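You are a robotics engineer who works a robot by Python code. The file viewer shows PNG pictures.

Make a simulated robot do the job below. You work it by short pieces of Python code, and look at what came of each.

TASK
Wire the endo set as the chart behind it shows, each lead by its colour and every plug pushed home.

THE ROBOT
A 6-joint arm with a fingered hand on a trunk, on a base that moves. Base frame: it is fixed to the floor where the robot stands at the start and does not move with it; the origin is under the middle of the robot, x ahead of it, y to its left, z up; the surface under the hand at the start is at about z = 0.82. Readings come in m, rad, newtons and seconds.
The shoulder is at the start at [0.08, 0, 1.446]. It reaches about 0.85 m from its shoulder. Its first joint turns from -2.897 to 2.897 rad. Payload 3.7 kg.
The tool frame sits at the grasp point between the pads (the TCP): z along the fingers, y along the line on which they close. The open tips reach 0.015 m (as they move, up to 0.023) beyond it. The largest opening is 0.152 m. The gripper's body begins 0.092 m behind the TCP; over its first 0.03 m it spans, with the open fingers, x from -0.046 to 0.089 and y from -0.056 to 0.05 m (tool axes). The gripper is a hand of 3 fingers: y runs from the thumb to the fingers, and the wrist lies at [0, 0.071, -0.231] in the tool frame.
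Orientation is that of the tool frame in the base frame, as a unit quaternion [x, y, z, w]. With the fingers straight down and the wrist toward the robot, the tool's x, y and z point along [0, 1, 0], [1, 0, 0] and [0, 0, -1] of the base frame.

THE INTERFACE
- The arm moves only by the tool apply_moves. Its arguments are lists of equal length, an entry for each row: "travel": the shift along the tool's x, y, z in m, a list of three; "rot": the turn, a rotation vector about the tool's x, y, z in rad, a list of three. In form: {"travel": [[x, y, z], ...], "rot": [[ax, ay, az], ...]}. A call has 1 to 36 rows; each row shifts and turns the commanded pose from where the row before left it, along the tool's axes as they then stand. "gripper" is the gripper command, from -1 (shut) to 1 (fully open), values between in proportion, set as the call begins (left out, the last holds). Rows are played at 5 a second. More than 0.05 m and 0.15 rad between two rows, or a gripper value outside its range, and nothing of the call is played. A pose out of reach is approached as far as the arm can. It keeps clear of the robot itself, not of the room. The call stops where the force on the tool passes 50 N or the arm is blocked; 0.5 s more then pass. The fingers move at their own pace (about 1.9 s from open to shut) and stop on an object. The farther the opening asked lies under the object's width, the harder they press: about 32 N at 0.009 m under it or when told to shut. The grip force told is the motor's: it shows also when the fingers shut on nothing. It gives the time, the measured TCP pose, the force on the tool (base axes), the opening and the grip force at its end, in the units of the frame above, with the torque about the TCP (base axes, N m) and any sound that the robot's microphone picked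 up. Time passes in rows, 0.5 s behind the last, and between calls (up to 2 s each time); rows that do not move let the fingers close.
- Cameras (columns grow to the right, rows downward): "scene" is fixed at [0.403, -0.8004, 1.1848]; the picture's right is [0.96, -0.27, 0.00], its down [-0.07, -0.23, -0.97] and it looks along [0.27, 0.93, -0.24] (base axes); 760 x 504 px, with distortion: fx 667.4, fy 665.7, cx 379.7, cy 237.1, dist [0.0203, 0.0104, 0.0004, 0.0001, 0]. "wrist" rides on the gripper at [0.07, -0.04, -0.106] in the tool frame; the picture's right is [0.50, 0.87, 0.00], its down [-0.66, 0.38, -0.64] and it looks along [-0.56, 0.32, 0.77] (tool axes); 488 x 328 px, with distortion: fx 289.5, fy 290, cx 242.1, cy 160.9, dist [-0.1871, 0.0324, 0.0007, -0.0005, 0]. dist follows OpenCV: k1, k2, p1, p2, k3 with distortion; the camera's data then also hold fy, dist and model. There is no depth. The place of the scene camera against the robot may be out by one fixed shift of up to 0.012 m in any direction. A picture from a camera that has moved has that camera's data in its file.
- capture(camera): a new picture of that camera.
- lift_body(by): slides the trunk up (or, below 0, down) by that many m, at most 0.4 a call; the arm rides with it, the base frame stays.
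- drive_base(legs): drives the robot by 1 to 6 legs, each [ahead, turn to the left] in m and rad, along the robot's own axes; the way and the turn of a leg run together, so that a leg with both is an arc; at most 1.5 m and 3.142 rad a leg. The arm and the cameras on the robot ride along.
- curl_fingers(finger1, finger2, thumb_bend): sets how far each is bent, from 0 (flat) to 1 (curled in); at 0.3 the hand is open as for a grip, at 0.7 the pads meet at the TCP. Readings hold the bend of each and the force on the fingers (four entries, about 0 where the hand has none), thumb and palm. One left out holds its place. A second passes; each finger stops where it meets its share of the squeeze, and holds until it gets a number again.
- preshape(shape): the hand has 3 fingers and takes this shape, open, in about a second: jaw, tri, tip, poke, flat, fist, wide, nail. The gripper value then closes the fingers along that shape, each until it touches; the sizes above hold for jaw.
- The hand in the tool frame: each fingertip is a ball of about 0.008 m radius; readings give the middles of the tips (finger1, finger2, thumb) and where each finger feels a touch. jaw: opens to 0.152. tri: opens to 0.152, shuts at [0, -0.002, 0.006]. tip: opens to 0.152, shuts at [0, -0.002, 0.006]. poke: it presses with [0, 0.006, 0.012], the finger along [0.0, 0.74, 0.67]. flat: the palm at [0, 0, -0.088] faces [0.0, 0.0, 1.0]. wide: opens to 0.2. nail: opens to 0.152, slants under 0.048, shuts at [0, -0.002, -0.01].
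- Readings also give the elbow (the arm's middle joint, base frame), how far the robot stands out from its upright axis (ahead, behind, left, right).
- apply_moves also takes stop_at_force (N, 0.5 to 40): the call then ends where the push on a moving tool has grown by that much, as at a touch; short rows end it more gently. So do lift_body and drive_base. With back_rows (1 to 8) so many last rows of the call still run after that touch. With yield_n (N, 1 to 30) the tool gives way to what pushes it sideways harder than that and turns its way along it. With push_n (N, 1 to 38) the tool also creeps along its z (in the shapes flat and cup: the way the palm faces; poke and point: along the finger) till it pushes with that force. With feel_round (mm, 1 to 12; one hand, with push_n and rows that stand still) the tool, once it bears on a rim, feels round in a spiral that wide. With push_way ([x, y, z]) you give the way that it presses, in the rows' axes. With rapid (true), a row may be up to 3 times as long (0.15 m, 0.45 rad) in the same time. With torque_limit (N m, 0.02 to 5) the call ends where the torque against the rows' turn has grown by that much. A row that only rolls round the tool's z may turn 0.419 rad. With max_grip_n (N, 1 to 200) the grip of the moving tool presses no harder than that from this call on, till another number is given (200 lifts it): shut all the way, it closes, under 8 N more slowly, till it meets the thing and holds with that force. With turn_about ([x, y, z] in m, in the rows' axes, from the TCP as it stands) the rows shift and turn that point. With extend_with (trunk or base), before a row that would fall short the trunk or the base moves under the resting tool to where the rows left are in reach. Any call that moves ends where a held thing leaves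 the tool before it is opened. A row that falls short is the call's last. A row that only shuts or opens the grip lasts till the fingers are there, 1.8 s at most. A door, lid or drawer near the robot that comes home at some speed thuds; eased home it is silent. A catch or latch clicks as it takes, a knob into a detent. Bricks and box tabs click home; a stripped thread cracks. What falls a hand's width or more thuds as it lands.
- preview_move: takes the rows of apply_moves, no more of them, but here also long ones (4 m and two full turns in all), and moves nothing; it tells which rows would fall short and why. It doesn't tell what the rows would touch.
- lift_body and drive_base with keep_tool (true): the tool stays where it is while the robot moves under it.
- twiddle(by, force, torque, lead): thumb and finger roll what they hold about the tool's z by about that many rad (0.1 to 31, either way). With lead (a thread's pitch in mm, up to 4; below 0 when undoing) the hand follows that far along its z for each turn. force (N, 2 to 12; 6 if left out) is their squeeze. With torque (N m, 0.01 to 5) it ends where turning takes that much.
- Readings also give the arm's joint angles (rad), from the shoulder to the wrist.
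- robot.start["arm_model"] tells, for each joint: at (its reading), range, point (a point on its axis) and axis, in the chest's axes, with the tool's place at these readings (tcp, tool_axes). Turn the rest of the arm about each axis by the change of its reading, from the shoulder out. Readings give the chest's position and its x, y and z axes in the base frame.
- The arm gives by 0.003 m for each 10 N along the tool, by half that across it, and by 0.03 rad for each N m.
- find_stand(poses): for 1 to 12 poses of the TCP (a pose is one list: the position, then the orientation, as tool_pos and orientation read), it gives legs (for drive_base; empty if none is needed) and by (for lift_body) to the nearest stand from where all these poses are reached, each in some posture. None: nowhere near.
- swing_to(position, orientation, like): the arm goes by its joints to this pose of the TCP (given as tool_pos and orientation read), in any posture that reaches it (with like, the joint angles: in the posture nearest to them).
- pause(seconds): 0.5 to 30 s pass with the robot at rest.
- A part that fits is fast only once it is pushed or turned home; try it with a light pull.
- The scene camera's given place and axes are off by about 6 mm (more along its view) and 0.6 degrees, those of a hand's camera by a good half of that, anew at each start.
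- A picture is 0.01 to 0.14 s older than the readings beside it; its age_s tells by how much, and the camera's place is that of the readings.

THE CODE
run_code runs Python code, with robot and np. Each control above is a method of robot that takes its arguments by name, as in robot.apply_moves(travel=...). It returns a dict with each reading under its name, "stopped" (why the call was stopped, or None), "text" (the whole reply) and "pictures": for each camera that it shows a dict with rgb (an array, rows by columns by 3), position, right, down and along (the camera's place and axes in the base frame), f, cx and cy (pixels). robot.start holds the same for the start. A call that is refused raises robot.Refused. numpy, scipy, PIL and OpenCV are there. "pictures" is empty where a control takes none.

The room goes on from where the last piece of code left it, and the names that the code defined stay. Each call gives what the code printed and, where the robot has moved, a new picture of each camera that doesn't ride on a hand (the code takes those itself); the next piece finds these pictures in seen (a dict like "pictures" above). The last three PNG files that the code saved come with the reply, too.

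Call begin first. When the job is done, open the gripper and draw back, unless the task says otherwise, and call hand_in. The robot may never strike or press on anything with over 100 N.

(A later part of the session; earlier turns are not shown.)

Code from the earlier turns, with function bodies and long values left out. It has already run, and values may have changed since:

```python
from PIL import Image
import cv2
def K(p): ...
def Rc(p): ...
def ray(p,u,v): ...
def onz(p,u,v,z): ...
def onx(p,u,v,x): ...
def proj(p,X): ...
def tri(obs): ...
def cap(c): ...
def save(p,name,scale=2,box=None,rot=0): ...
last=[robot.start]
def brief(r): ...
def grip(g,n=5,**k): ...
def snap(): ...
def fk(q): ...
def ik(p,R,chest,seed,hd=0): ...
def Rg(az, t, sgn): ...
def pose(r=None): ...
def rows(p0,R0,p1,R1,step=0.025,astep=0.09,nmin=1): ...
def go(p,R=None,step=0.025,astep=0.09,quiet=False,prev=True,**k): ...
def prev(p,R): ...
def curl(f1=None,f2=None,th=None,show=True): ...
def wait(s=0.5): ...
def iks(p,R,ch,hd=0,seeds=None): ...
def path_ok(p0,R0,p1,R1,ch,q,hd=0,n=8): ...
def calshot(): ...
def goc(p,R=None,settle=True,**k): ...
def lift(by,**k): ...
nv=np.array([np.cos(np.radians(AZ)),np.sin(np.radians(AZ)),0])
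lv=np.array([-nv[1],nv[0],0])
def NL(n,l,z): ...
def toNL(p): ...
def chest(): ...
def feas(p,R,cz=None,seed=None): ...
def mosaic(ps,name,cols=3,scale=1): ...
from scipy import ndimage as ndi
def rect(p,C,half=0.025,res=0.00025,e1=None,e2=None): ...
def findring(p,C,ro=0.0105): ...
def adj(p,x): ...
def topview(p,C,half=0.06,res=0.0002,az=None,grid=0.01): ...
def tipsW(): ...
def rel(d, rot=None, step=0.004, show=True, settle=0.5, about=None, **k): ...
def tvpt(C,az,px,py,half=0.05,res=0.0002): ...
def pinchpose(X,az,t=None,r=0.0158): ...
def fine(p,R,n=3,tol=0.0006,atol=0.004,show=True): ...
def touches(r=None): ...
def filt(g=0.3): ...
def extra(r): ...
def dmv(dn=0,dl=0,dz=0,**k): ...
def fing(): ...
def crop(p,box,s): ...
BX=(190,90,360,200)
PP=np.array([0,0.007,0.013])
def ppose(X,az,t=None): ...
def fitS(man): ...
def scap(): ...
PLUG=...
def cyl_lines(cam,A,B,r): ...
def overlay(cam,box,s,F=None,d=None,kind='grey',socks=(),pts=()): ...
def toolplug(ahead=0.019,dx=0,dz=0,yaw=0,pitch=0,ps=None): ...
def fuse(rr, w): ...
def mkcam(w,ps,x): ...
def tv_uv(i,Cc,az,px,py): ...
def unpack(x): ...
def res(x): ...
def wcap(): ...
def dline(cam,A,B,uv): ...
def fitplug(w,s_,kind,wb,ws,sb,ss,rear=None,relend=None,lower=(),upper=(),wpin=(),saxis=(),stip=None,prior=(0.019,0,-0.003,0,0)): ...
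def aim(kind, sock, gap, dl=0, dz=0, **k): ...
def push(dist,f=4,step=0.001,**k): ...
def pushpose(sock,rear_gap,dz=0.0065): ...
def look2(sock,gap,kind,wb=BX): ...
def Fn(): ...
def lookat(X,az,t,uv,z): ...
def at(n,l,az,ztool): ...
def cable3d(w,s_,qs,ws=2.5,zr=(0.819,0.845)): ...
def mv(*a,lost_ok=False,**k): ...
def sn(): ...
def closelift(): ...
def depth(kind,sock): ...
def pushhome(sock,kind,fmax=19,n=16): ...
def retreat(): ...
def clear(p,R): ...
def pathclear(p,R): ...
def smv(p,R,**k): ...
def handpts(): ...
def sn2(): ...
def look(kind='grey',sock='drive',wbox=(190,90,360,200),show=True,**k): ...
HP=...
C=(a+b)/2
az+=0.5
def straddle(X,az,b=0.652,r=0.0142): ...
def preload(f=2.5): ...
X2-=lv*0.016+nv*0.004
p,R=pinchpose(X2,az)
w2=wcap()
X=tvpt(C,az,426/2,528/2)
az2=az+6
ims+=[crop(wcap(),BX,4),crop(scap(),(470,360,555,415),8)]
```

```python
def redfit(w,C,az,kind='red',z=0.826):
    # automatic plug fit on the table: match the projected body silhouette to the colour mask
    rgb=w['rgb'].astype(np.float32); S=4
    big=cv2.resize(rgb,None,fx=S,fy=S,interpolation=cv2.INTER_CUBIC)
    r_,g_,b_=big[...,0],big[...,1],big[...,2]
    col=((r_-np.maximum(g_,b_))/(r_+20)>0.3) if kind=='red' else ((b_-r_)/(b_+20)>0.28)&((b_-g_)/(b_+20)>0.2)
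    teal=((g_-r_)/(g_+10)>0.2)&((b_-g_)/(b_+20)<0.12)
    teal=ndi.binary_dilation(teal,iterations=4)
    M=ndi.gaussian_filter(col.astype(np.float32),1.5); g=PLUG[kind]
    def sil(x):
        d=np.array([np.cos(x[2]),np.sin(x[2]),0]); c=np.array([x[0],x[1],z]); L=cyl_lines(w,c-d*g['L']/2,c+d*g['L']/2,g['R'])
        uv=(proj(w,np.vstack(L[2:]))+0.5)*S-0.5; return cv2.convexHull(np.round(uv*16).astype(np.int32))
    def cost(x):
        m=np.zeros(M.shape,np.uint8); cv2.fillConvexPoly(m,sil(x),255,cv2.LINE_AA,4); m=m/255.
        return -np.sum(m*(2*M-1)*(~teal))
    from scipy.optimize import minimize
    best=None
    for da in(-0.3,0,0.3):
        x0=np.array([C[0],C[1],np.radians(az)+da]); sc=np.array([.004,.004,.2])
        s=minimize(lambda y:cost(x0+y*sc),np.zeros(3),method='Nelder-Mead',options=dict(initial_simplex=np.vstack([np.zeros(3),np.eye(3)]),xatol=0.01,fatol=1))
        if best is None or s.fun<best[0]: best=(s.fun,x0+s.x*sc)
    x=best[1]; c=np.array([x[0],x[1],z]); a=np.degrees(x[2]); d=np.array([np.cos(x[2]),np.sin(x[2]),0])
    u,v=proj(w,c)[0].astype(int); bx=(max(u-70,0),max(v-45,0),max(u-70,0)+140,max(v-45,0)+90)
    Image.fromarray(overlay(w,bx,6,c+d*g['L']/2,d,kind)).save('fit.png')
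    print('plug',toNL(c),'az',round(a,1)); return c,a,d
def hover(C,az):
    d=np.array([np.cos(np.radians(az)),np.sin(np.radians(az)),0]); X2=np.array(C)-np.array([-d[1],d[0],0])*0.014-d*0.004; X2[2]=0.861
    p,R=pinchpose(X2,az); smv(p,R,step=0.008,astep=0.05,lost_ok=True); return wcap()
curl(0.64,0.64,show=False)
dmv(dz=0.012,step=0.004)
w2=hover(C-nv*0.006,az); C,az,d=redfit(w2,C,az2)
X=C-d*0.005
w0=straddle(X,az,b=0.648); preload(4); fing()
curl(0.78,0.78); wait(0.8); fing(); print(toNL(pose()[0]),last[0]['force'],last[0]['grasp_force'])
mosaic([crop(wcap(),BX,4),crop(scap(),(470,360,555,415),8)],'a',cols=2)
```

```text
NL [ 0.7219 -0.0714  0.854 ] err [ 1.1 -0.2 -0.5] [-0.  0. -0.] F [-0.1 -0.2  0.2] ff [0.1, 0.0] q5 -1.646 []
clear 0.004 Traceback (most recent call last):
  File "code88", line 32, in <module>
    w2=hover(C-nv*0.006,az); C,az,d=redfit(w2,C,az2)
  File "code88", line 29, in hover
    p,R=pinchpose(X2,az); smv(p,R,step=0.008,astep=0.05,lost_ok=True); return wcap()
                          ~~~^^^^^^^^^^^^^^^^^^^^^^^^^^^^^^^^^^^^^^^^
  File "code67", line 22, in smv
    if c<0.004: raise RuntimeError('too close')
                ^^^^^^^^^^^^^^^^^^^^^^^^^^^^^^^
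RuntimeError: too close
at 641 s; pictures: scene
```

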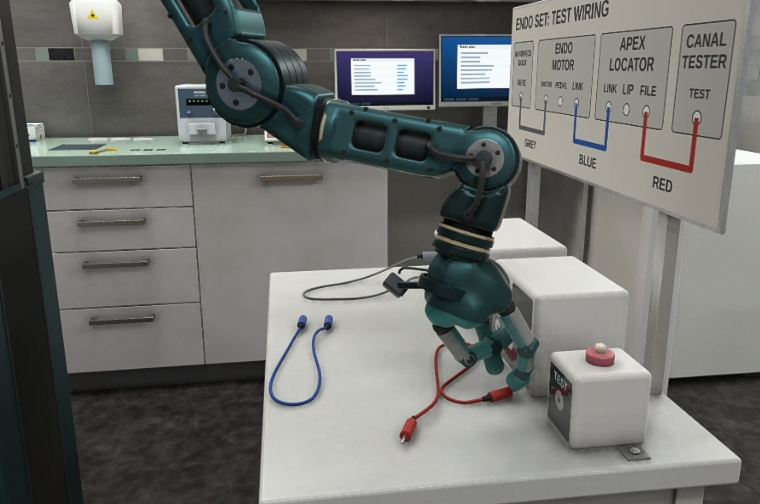

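```python
dmv(dn=-0.012,dz=0.006,step=0.004)
w2=hover(C-nv*0.01,az); C,az,d=redfit(w2,C,az2)
X=C-d*0.005
print(clear(*pinchpose([X[0],X[1],0.83],az,r=0.0142)),clear(*pinchpose([X[0],X[1],0.83],az-5,r=0.0142)))
```

```text
NL [ 0.7094 -0.0705  0.8595] err [ 0.3  0.7 -0.9] [-0.  0. -0.] F [ 0.2 -0.   0.3] ff [0.0, 0.0] q5 -1.691 []
clear 0.017 NL [ 0.7165 -0.0779  0.8634] err [ 1.7  2.4 -0.2] [ 0.1 -0.   0. ] F [-0.3  0.3  0. ] ff [0.0, 0.0] q5 -1.712 []
plug [ 0.7322 -0.0653  0.826 ] az 12.2
0.004460158236829458 0.008079597417489658
at 644 s; pictures: scene, fit.png
```

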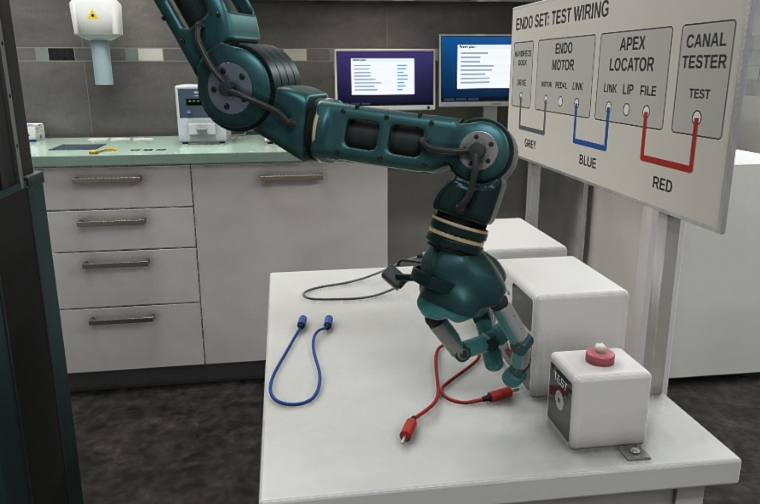

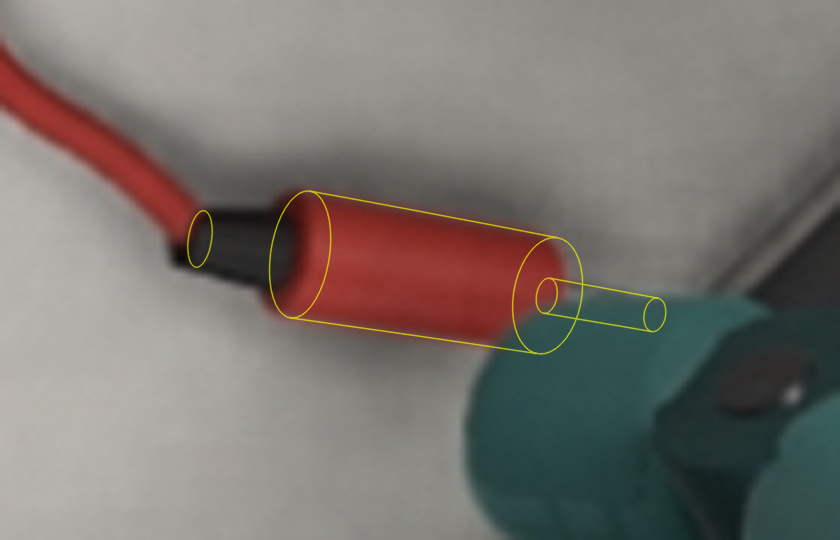

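```python
import inspect
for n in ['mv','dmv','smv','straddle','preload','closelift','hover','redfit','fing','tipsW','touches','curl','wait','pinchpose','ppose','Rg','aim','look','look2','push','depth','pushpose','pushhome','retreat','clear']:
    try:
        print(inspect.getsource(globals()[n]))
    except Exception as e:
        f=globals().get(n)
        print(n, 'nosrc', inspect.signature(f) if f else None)
w=wcap(); s_=scap()
save(w['rgb'],'w.png') if False else None
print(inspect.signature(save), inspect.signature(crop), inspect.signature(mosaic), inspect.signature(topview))
```

```text
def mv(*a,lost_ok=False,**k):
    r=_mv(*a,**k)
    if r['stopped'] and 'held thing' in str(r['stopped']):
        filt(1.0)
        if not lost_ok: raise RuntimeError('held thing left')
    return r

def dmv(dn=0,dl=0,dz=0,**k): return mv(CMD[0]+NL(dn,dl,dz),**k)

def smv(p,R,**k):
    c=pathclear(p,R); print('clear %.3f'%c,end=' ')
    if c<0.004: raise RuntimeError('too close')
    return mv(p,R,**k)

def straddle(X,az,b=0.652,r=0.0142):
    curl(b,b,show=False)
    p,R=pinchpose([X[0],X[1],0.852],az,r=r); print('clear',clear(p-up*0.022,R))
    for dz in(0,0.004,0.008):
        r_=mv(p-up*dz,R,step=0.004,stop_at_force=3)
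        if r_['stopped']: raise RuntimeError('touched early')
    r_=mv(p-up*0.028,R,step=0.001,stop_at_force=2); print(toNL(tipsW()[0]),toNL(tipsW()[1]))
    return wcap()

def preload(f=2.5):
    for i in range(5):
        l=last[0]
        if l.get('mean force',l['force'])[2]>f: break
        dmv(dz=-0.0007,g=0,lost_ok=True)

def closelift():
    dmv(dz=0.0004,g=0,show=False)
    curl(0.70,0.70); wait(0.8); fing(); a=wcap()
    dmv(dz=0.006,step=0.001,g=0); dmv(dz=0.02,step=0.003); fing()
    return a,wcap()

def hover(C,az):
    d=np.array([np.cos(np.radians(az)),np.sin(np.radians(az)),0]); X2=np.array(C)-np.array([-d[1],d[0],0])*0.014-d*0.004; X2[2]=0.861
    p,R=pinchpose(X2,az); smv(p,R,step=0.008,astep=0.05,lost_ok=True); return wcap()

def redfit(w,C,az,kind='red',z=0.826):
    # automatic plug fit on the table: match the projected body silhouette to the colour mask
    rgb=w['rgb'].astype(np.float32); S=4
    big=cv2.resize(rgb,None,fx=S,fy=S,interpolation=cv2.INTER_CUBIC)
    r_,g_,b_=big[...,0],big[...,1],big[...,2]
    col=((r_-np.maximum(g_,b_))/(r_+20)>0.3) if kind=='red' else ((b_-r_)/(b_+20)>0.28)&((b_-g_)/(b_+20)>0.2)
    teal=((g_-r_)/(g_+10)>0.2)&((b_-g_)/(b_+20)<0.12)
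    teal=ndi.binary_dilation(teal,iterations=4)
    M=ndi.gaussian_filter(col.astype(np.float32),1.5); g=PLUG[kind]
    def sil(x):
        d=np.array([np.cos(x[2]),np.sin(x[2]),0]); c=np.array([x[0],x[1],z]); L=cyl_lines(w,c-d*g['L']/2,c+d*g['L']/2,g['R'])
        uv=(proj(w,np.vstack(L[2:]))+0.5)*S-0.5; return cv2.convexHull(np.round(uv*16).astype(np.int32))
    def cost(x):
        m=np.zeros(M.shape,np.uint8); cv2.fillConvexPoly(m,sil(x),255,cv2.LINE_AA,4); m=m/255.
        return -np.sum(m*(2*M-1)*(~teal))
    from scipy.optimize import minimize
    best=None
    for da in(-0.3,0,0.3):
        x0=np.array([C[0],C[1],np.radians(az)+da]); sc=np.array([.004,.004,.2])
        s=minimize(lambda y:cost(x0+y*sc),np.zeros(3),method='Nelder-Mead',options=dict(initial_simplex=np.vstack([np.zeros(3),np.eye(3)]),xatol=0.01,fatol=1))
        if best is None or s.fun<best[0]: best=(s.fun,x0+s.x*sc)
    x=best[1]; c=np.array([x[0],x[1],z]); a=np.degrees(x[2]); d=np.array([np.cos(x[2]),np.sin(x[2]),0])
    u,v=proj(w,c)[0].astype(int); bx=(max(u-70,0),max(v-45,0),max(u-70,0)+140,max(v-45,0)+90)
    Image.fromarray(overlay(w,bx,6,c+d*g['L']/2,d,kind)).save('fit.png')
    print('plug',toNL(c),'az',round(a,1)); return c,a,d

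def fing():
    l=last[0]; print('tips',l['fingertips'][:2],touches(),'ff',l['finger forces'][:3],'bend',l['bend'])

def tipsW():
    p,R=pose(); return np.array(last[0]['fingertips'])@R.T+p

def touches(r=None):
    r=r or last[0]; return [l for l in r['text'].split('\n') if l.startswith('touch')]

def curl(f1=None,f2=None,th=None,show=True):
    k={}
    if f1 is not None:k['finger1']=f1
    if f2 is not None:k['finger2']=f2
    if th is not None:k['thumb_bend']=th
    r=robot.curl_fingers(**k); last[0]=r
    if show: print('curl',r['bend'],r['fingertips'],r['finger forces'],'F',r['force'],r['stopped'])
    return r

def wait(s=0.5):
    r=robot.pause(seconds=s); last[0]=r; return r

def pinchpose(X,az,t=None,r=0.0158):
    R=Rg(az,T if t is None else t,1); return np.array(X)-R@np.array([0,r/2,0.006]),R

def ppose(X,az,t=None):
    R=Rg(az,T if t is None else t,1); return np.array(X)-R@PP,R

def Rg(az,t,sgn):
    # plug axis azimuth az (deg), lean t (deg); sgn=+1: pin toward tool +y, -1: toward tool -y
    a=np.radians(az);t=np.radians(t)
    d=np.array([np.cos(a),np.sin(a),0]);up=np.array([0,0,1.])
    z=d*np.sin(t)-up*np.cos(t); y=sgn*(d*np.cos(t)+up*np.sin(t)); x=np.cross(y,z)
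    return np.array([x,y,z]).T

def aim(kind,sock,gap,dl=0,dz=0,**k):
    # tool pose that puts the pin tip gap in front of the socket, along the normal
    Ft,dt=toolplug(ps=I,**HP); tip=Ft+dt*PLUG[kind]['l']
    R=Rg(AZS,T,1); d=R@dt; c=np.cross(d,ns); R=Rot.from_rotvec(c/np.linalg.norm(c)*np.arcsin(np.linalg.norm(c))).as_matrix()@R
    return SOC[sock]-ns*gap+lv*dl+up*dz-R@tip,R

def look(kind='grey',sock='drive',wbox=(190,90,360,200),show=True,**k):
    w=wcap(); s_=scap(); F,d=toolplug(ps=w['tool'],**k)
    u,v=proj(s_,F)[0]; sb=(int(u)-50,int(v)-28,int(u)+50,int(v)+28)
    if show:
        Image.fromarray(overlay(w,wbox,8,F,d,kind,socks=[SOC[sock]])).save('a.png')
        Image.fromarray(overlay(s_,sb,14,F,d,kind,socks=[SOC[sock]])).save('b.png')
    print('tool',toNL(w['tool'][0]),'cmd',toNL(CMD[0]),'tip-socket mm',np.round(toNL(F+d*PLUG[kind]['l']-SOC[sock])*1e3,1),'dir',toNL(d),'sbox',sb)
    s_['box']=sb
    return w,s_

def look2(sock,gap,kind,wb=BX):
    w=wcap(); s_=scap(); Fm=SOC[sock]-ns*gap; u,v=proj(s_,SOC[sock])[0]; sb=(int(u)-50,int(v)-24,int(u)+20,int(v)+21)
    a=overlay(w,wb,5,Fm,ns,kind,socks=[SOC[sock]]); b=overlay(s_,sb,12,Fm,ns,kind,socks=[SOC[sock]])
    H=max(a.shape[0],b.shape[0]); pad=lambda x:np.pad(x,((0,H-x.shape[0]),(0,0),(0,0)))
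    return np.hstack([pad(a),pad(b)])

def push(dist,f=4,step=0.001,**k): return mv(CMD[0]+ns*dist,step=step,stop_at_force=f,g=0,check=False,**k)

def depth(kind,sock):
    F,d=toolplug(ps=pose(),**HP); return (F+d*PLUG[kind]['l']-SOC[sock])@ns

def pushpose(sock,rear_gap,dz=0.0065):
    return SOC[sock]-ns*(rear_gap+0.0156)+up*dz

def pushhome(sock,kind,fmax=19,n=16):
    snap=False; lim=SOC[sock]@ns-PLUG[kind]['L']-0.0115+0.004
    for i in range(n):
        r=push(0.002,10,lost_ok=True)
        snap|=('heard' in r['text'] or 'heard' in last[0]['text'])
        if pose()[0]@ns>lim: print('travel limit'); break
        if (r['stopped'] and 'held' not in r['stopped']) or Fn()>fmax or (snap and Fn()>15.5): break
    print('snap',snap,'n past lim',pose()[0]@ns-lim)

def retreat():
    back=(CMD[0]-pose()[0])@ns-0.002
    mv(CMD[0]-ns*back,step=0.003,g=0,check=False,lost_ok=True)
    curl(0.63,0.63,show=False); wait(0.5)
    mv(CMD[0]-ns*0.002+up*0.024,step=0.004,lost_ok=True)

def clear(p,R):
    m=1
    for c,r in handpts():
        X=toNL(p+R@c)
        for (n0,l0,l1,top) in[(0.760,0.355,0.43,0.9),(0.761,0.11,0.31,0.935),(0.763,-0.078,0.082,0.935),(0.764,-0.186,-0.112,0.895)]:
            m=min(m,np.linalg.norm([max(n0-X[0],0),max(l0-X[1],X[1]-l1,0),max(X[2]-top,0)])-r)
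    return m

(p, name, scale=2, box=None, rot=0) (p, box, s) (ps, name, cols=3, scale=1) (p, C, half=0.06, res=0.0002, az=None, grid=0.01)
at 644 s; pictures: none, as the robot has not moved
```

```python
w=wcap(); s_=scap()
save(w,'w.png',3); save(s_,'s.png',2)
print(last[0]['text'])
print(PLUG, PP, HP)
```

```text
time_s: 644.5
tool_pos: [0.6999, -0.172, 0.8634]
orientation: [0.667, 0.72, 0.141, 0.129]
force: [-0.4, 1.2, 0.0]
mean force: [-0.26, 0.3, 0.04]
wrist_torque: [0.03, -0.04, -0.06]
grip_width: 0.0381
grasp_force: 0.2
shape: fingers
bend: [0.64, 0.64, 1.0]
finger forces: [0.0, 0.0, 0.0, 0.0, 0.0, 0.0]
fingertips: [[0.0176, 0.0098, 0.006], [-0.0176, 0.0106, 0.0075], [0.0, 0.0295, -0.0396]]
joint angles: [0.436, 0.38, 0.0, 1.082, -0.192, -1.712, -0.661]
elbow: [0.4622, -0.0337, 1.1639]
trunk travel left (down, up): [-0.832, 0.008]
robot x, y, heading: [0.2546, 0.0642, -0.143]
stands out: [0.513, 0.268, 0.304, 0.304]
chest position: [0.2505, 0.0638, 1.471]
chest axes: [[0.9897, -0.1433, 0.0], [0.1433, 0.9897, 0.0001], [0.0, -0.0001, 1.0]]
{'grey': {'R': 0.007, 'L': 0.03, 'r': 0.003, 'l': 0.026, 'rel': 0.01}, 'red': {'R': 0.0058, 'L': 0.028, 'r': 0.00175, 'l': 0.014, 'rel': 0.01}, 'blue': {'R': 0.0058, 'L': 0.028, 'r': 0.00175, 'l': 0.014, 'rel': 0.01}} [0.    0.007 0.013] {'ahead': np.float64(0.014106775656954404), 'dx': np.float64(0.003126387116974884), 'dz': np.float64(-0.0033883564984379198), 'yaw': np.float64(-5.900941938916212), 'pitch': np.float64(4.570696287207232)}
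at 644 s; pictures: w.png.png, s.png.png
```

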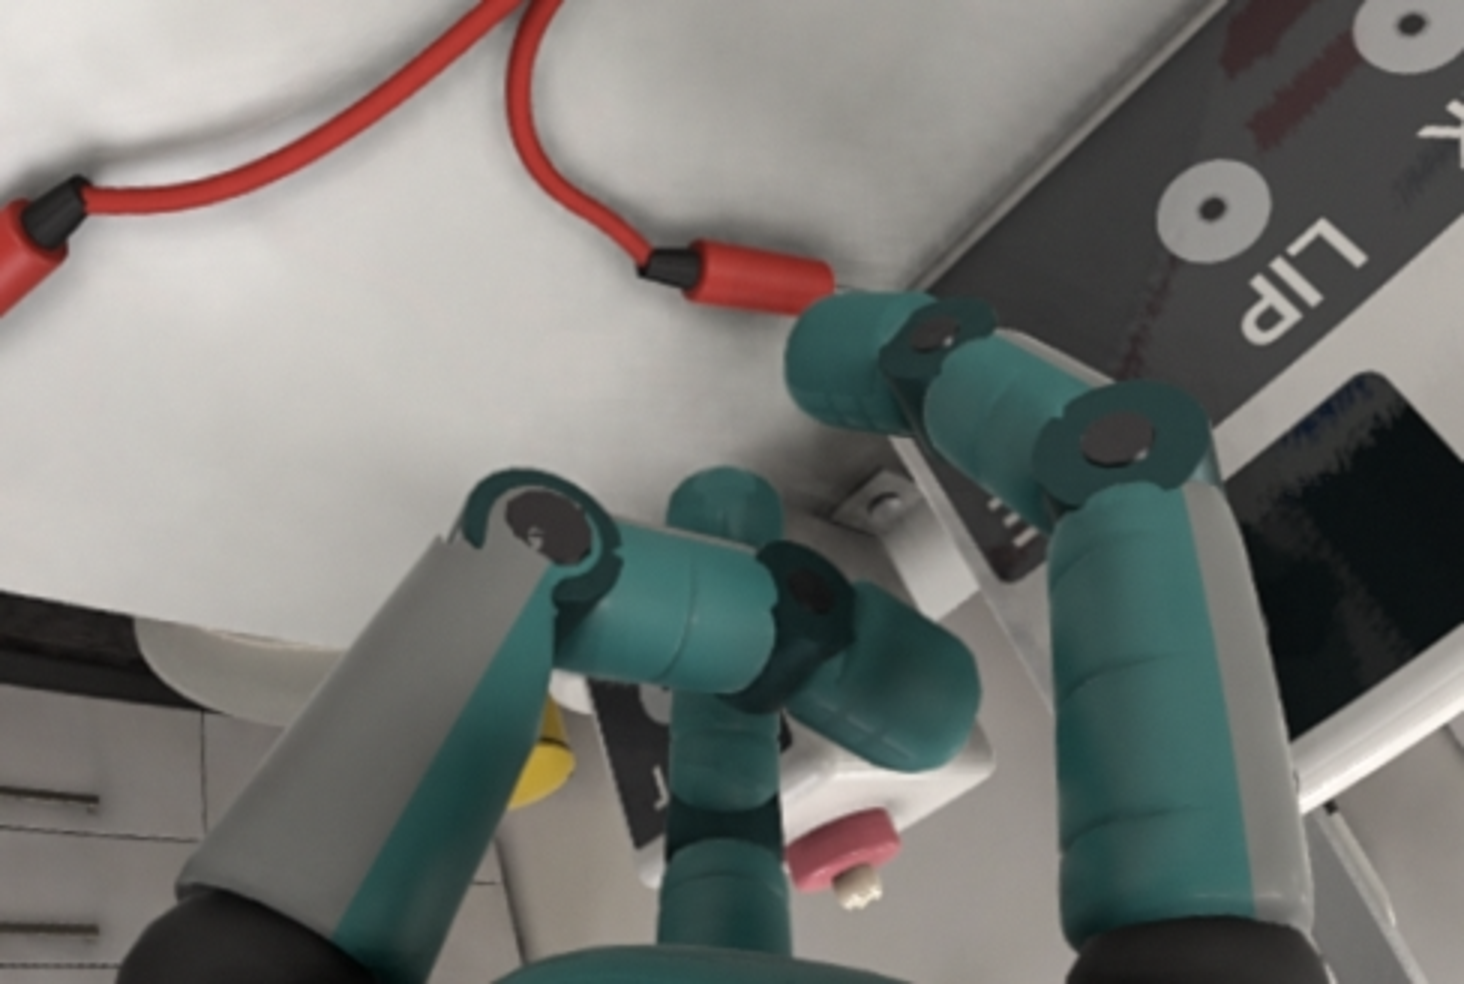

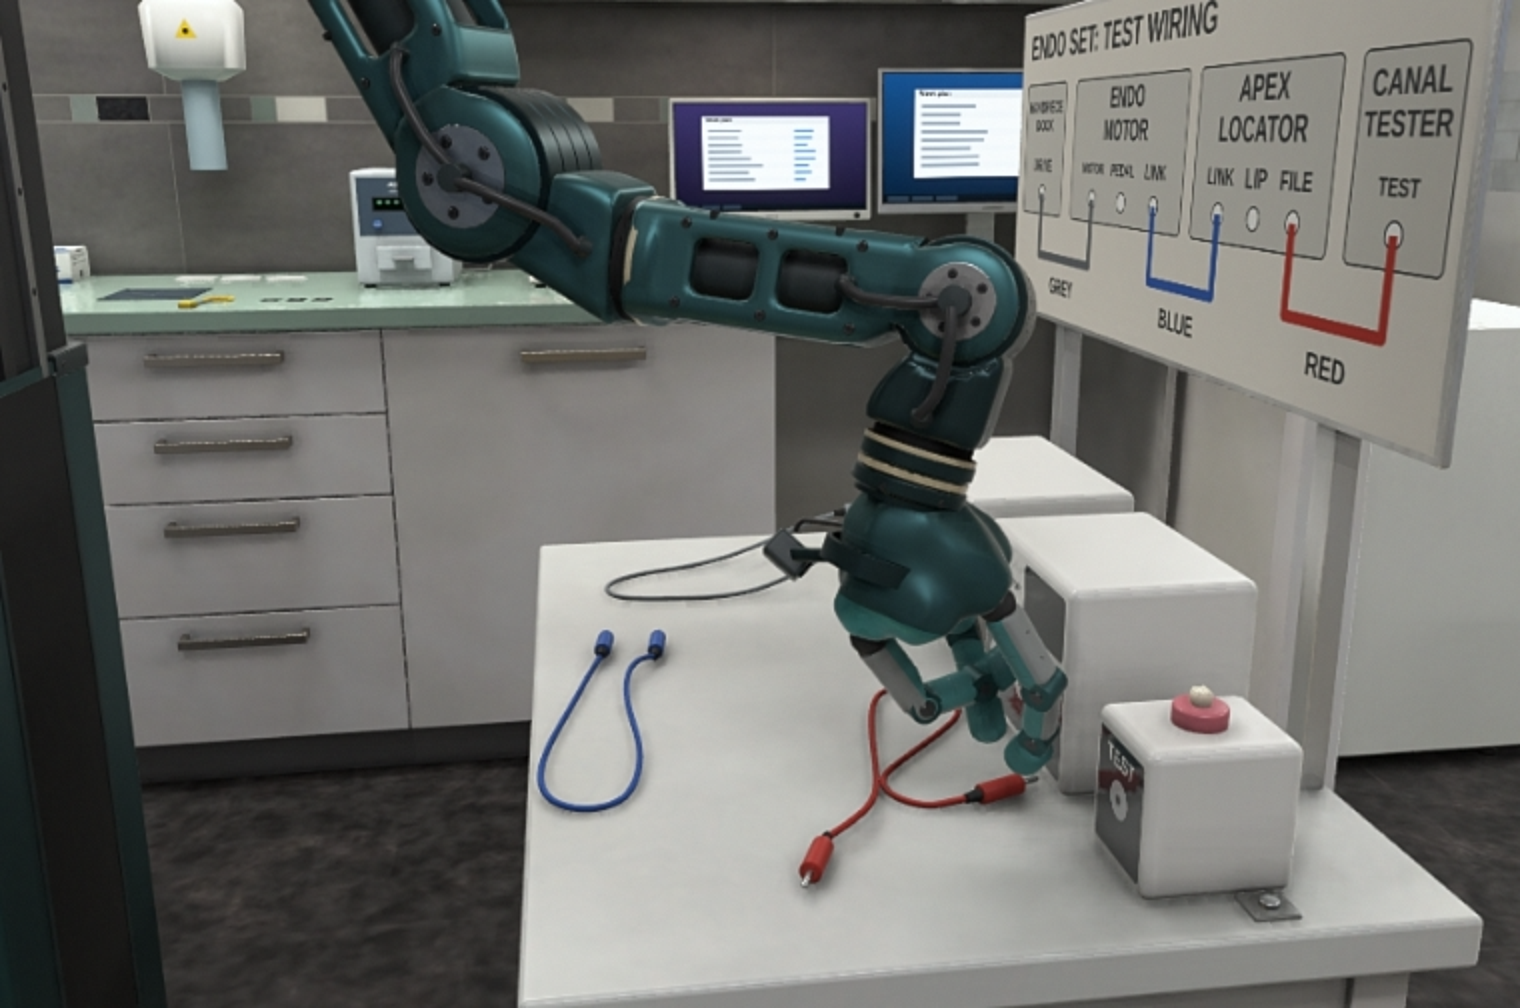

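```python
C,az,d=redfit(w,C,az)
X=C-d*0.005
w1=straddle(X,az-4,b=0.646)
preload(3.5); fing()
w2=wcap()
curl(0.78,0.78); wait(0.8); fing()
w3=wcap()
Image.fromarray(np.hstack([crop(x,(190,90,330,200),4) for x in (w1,w2,w3)])).save('a.png')
```

```text
plug [ 0.7322 -0.0653  0.826 ] az 12.2
clear 0.007328713488799599
NL [ 0.7172 -0.0689  0.855 ] err [-1.7  0.4  0.1] [0.1 0.  0.1] F [ 0.3 -0.  -0.1] ff [0.0, 0.1] q5 -1.672 []
NL [ 0.7181 -0.0715  0.8514] err [-0.9 -2.1  0.5] [0.1 0.  0.1] F [ 0.2  0.1 -0. ] ff [0.1, 0.0] q5 -1.648 []
NL [ 0.7177 -0.0706  0.848 ] err [-1.2 -1.2  1.1] [0.1 0.  0.1] F [-0.2 -0.1  0.1] ff [0.0, 0.0] q5 -1.628 []
NL [ 0.72   -0.0706  0.8327] err [ 1.  -1.2  5.8] [0.1 0.  0.1] F [-0.3 -0.1  1. ] ff [0.1, 0.7] q5 -1.552 ['touch: [[0.0179, 0.0047, 0.0163], -, -]', "stopped in row 18: the force on the tool changed by as much as was asked; the commanded pose now lies on the row's line, as far along as the tool got"]
[ 0.726  -0.0506  0.8308] [ 0.7358 -0.0845  0.831 ]
NL [ 0.7189 -0.0691  0.8332] err [-0.   0.3  1.5] [0.1 0.  0.1] F [ 0.2 -0.3  0.7] ff [0.1, 0.7] q5 -1.553 []
NL [ 0.7187 -0.0689  0.8327] err [-0.2  0.5  1.7] [ 0.3 -0.1  0.1] F [-0.3  0.2  1.4] ff [2.2, 0.1] q5 -1.55 []
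NL [ 0.7193 -0.0692  0.8329] err [0.4 0.3 2.6] [ 0.3 -0.1  0.1] F [0.  0.1 3.8] ff [0.0, 2.4] q5 -1.55 ['touch: [[0.0176, 0.0035, 0.0168], -, -]']
tips [[0.0181, 0.0095, 0.0059], [-0.0166, 0.0102, 0.0051]] ['touch: [-, [-0.0188, 0.0048, 0.0141], -]'] ff [0.0, 2.4, 0.0] bend [0.64, 0.65, 1.0]
curl [0.71, 0.67, 1.0] [[0.0067, 0.0036, 0.0019], [-0.0138, 0.0077, 0.0045], [0.0002, 0.0291, -0.0424]] [12.6, 12.5, 0.0, 0.0, 0.0, 0.0] F [1.8, 1.2, 1.6] None
tips [[0.0067, 0.0036, 0.0019], [-0.0138, 0.0077, 0.0045]] ['touch: [[0.0022, 0.006, 0.0091], [-0.0092, 0.0083, 0.0069], -]'] ff [12.8, 12.5, 0.1] bend [0.71, 0.67, 1.0]
at 660 s; pictures: scene, fit.png, a.png
```

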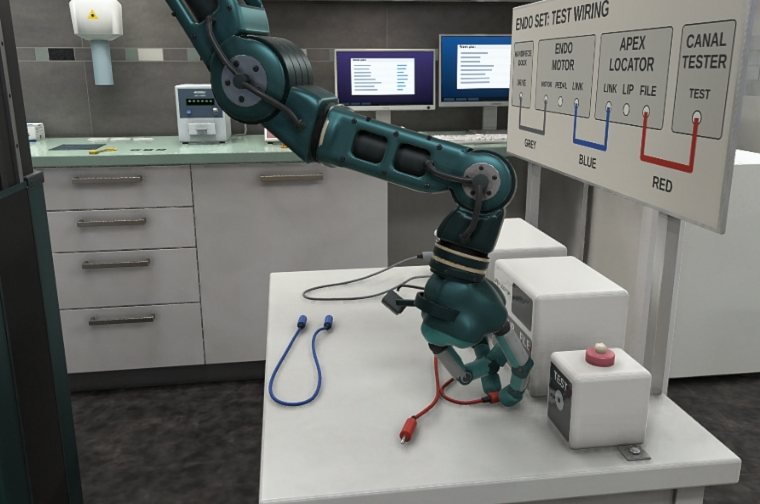

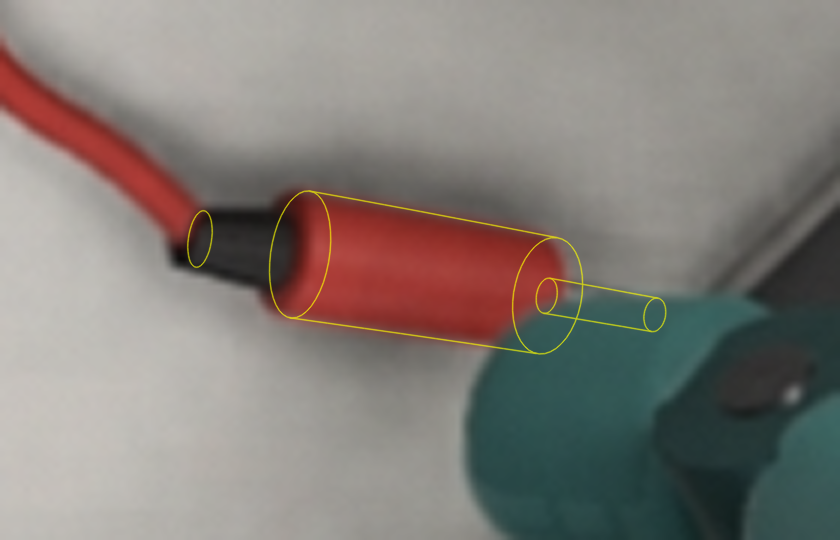

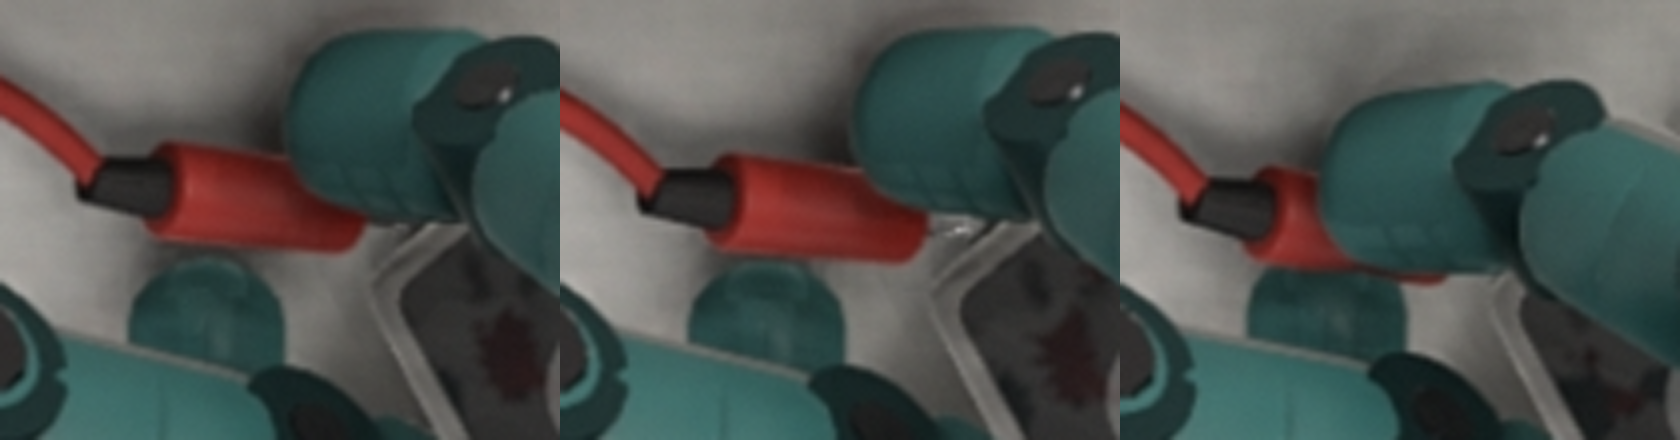

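```python
ims=[]
for i in range(4):
    dmv(dz=0.002,step=0.001,g=0); fing()
    if i%2: ims.append(wcap())
Image.fromarray(np.hstack([crop(x,(190,90,330,200),5) for x in ims])).save('a.png')
```

```text
NL [ 0.7198 -0.0694  0.8334] err [0.9 0.  1.1] [0.1 0.  0.1] F [-0.1 -0.3  0. ] ff [12.6, 12.3] q5 -1.553 ['touch: [[0.0018, 0.0064, 0.0089], [-0.0092, 0.0082, 0.007], -]']
tips [[0.0067, 0.0036, 0.0019], [-0.0138, 0.0077, 0.0045]] ['touch: [[0.0019, 0.0054, 0.0081], [-0.0097, 0.0083, 0.0073], -]'] ff [12.6, 12.3, 0.0] bend [0.71, 0.67, 1.0]
NL [ 0.719  -0.0697  0.8347] err [ 0.2 -0.3  0.4] [0.1 0.  0.1] F [-0.3  0.  -0.4] ff [12.5, 12.4] q5 -1.562 ['touch: [[0.0021, 0.0059, 0.0092], [-0.0098, 0.0077, 0.0072], -]']
tips [[0.0067, 0.0036, 0.0019], [-0.0138, 0.0077, 0.0045]] ['touch: [[0.0021, 0.0065, 0.0092], [-0.0089, 0.0077, 0.007], -]'] ff [12.5, 12.4, 0.0] bend [0.71, 0.67, 1.0]
NL [ 0.7192 -0.0689  0.837 ] err [0.3 0.6 0.7] [0.1 0.  0.1] F [0.  0.1 0. ] ff [12.6, 12.3] q5 -1.576 ['touch: [[0.0023, 0.0063, 0.0094], [-0.0083, 0.008, 0.0072], -]']
tips [[0.0067, 0.0036, 0.0019], [-0.0138, 0.0077, 0.0045]] ['touch: [[0.0019, 0.0062, 0.0088], [-0.0089, 0.0084, 0.0071], -]'] ff [12.6, 12.3, 0.0] bend [0.71, 0.67, 1.0]
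NL [ 0.7199 -0.0694  0.8385] err [1.  0.1 0.2] [0.1 0.  0.1] F [-0.1 -0.2  0. ] ff [12.5, 12.2] q5 -1.585 ['touch: [[0.002, 0.0059, 0.0089], [-0.0087, 0.008, 0.007], -]']
tips [[0.0067, 0.0036, 0.0019], [-0.0138, 0.0077, 0.0045]] ['touch: [[0.0016, 0.0057, 0.0089], [-0.0095, 0.0077, 0.0082], -]'] ff [12.5, 12.2, 0.1] bend [0.71, 0.67, 1.0]
at 666 s; pictures: scene, a.png
```

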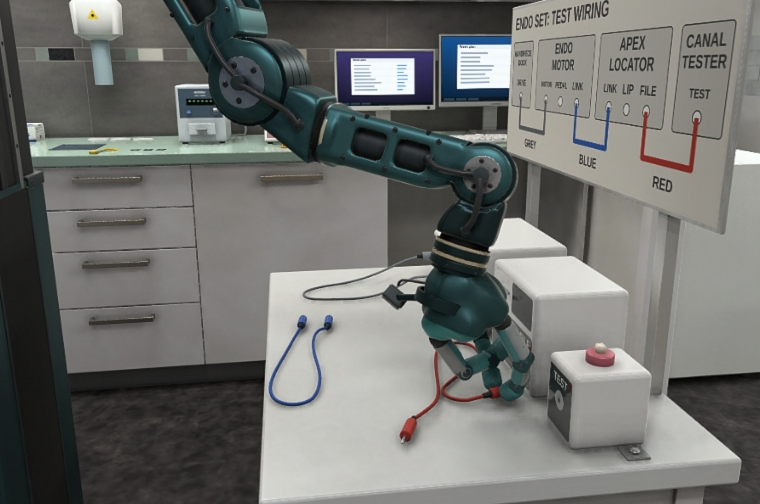

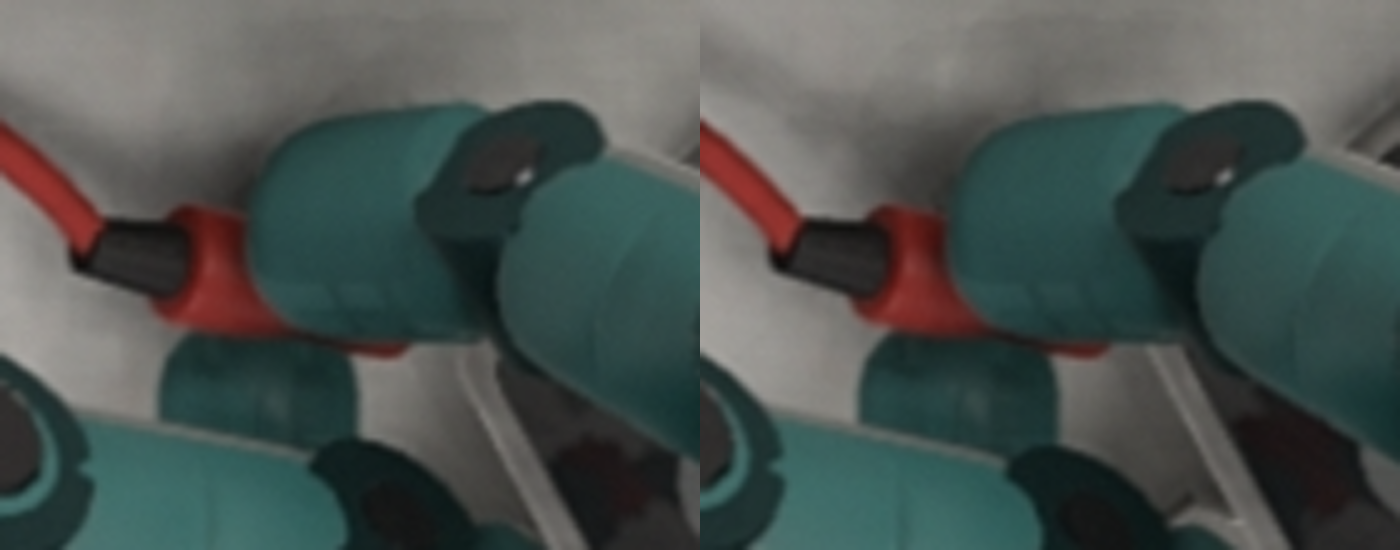

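```python
dmv(dn=-0.012,dz=0.006,step=0.002); fing()
HP=dict(ahead=0.018,dx=-0.0035,dz=0.004,yaw=0,pitch=0)
p,R=aim('red','file',0.045); print(toNL(p))
smv(p,R,step=0.003,astep=0.03); fing()
w,s_=look('red','file',**HP)
```

```text
NL [ 0.7068 -0.0705  0.8448] err [-0.  -1.1  0.5] [0.1 0.  0.1] F [ 0.1 -0.  -0.4] ff [12.5, 12.3] q5 -1.635 ['touch: [[0.0014, 0.0061, 0.0086], [-0.0096, 0.0076, 0.0063], -]']
tips [[0.0067, 0.0036, 0.0019], [-0.0138, 0.0077, 0.0045]] ['touch: [[0.0023, 0.0058, 0.0093], [-0.0094, 0.0087, 0.0072], -]'] ff [12.5, 12.3, 0.0] bend [0.71, 0.67, 1.0]
[ 0.6749 -0.044   0.8638]
clear 0.024 NL [ 0.6753 -0.0443  0.8645] err [ 0.3 -0.3  0.7] [-0.3 -0.   0.3] F [-0.1  0.  -0.5] ff [12.5, 12.4] q5 -1.843 ['touch: [[0.0009, 0.0059, 0.0095], [-0.0086, 0.0076, 0.0068], -]']
tips [[0.0067, 0.0036, 0.0019], [-0.0138, 0.0077, 0.0045]] ['touch: [[0.0022, 0.0062, 0.0084], [-0.0095, 0.0075, 0.0071], -]'] ff [12.5, 12.4, 0.0] bend [0.71, 0.67, 1.0]
tool [ 0.676  -0.0449  0.8639] cmd [ 0.675  -0.0441  0.864 ] tip-socket mm [-43.9  -1.1   0.1] dir [0.9999 0.0133 0.0005] sbox (424, 333, 524, 389)
at 672 s; pictures: scene, a.png, b.png
```

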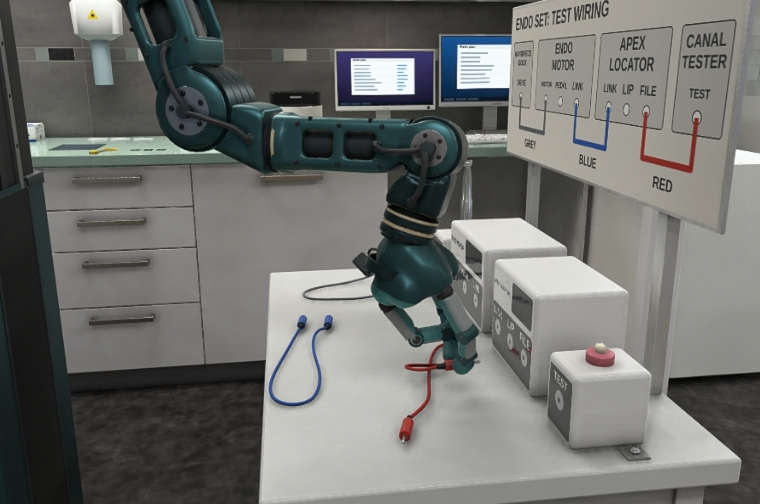

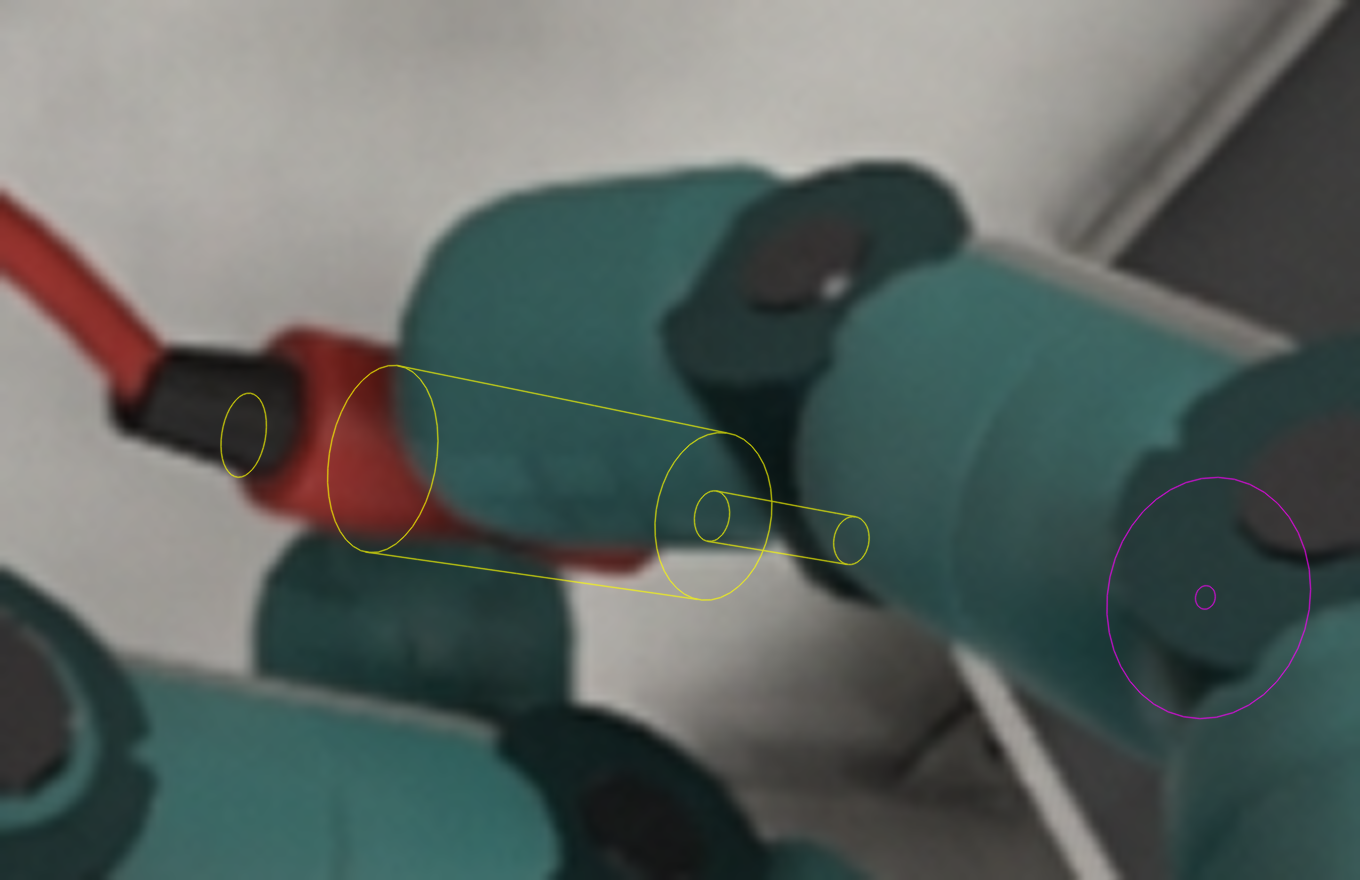

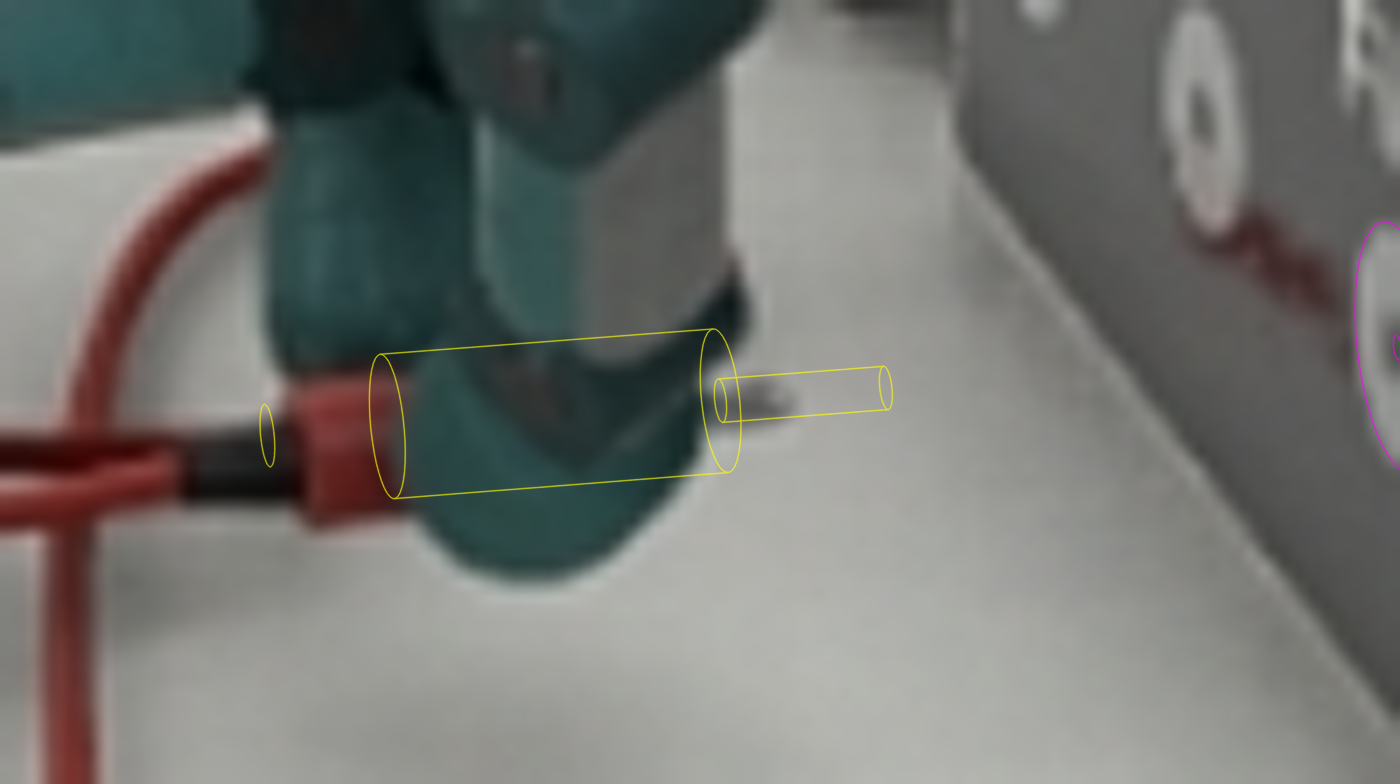

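```python
HP=fitplug(w,s_,'red',BX,8,s_['box'][:2],14,rear=(287,421),relend=(135,392),lower=[(285,516),(615,570)],upper=[(305,328),(385,346)],saxis=[(305,452),(755,406),(200,468)],stip=795,prior=(0.011,-0.0035,0.003,0,0))
w,s_=look('red','file',**HP)
for dep in (0,0.005,0.01,0.014):
    p,R=aim('red','file',-dep); print(dep,toNL(p),clear(p,R))
print(handpts())
```

```text
fit [ 0.0117 -0.0033  0.0025  0.6636  1.5743 -0.0001] sd [0.0003 0.0002 0.0001 0.5536 0.4204 0.0001] res [-0.4 -0.1 -0.1 -0.1  0.1 -0.   0.2 -0.6  0.2  0.7  1.3  0.1  0.2 -0.2  0.2  0.3 -0.3]
tool [ 0.676  -0.0449  0.8639] cmd [ 0.675  -0.0441  0.864 ] tip-socket mm [-50.3  -0.7  -0.7] dir [0.9993 0.025  0.028 ] sbox (419, 334, 519, 390)
0 [ 0.7265 -0.0436  0.8656] 0.015140686950749379
0.005 [ 0.7315 -0.0436  0.8656] 0.010466066237310508
0.01 [ 0.7365 -0.0435  0.8656] 0.005962741446592947
0.014 [ 0.7405 -0.0435  0.8656] 0.002587044785825684
[(array([ 0.073 , -0.0424, -0.107 ]), 0.021), (array([-0.0345, -0.045 , -0.105 ]), 0.018), (array([-0.0345,  0.04  , -0.105 ]), 0.018), (array([ 0.0345, -0.045 , -0.105 ]), 0.018), (array([ 0.0345,  0.04  , -0.105 ]), 0.018), (array([0.0067, 0.0036, 0.0019]), 0.009), (array([ 0.0367,  0.0197, -0.035 ]), 0.0125), (array([-0.0138,  0.0077,  0.0045]), 0.009), (array([-0.0435,  0.0243, -0.035 ]), 0.0125)]
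at 672 s; pictures: a.png, b.png
```

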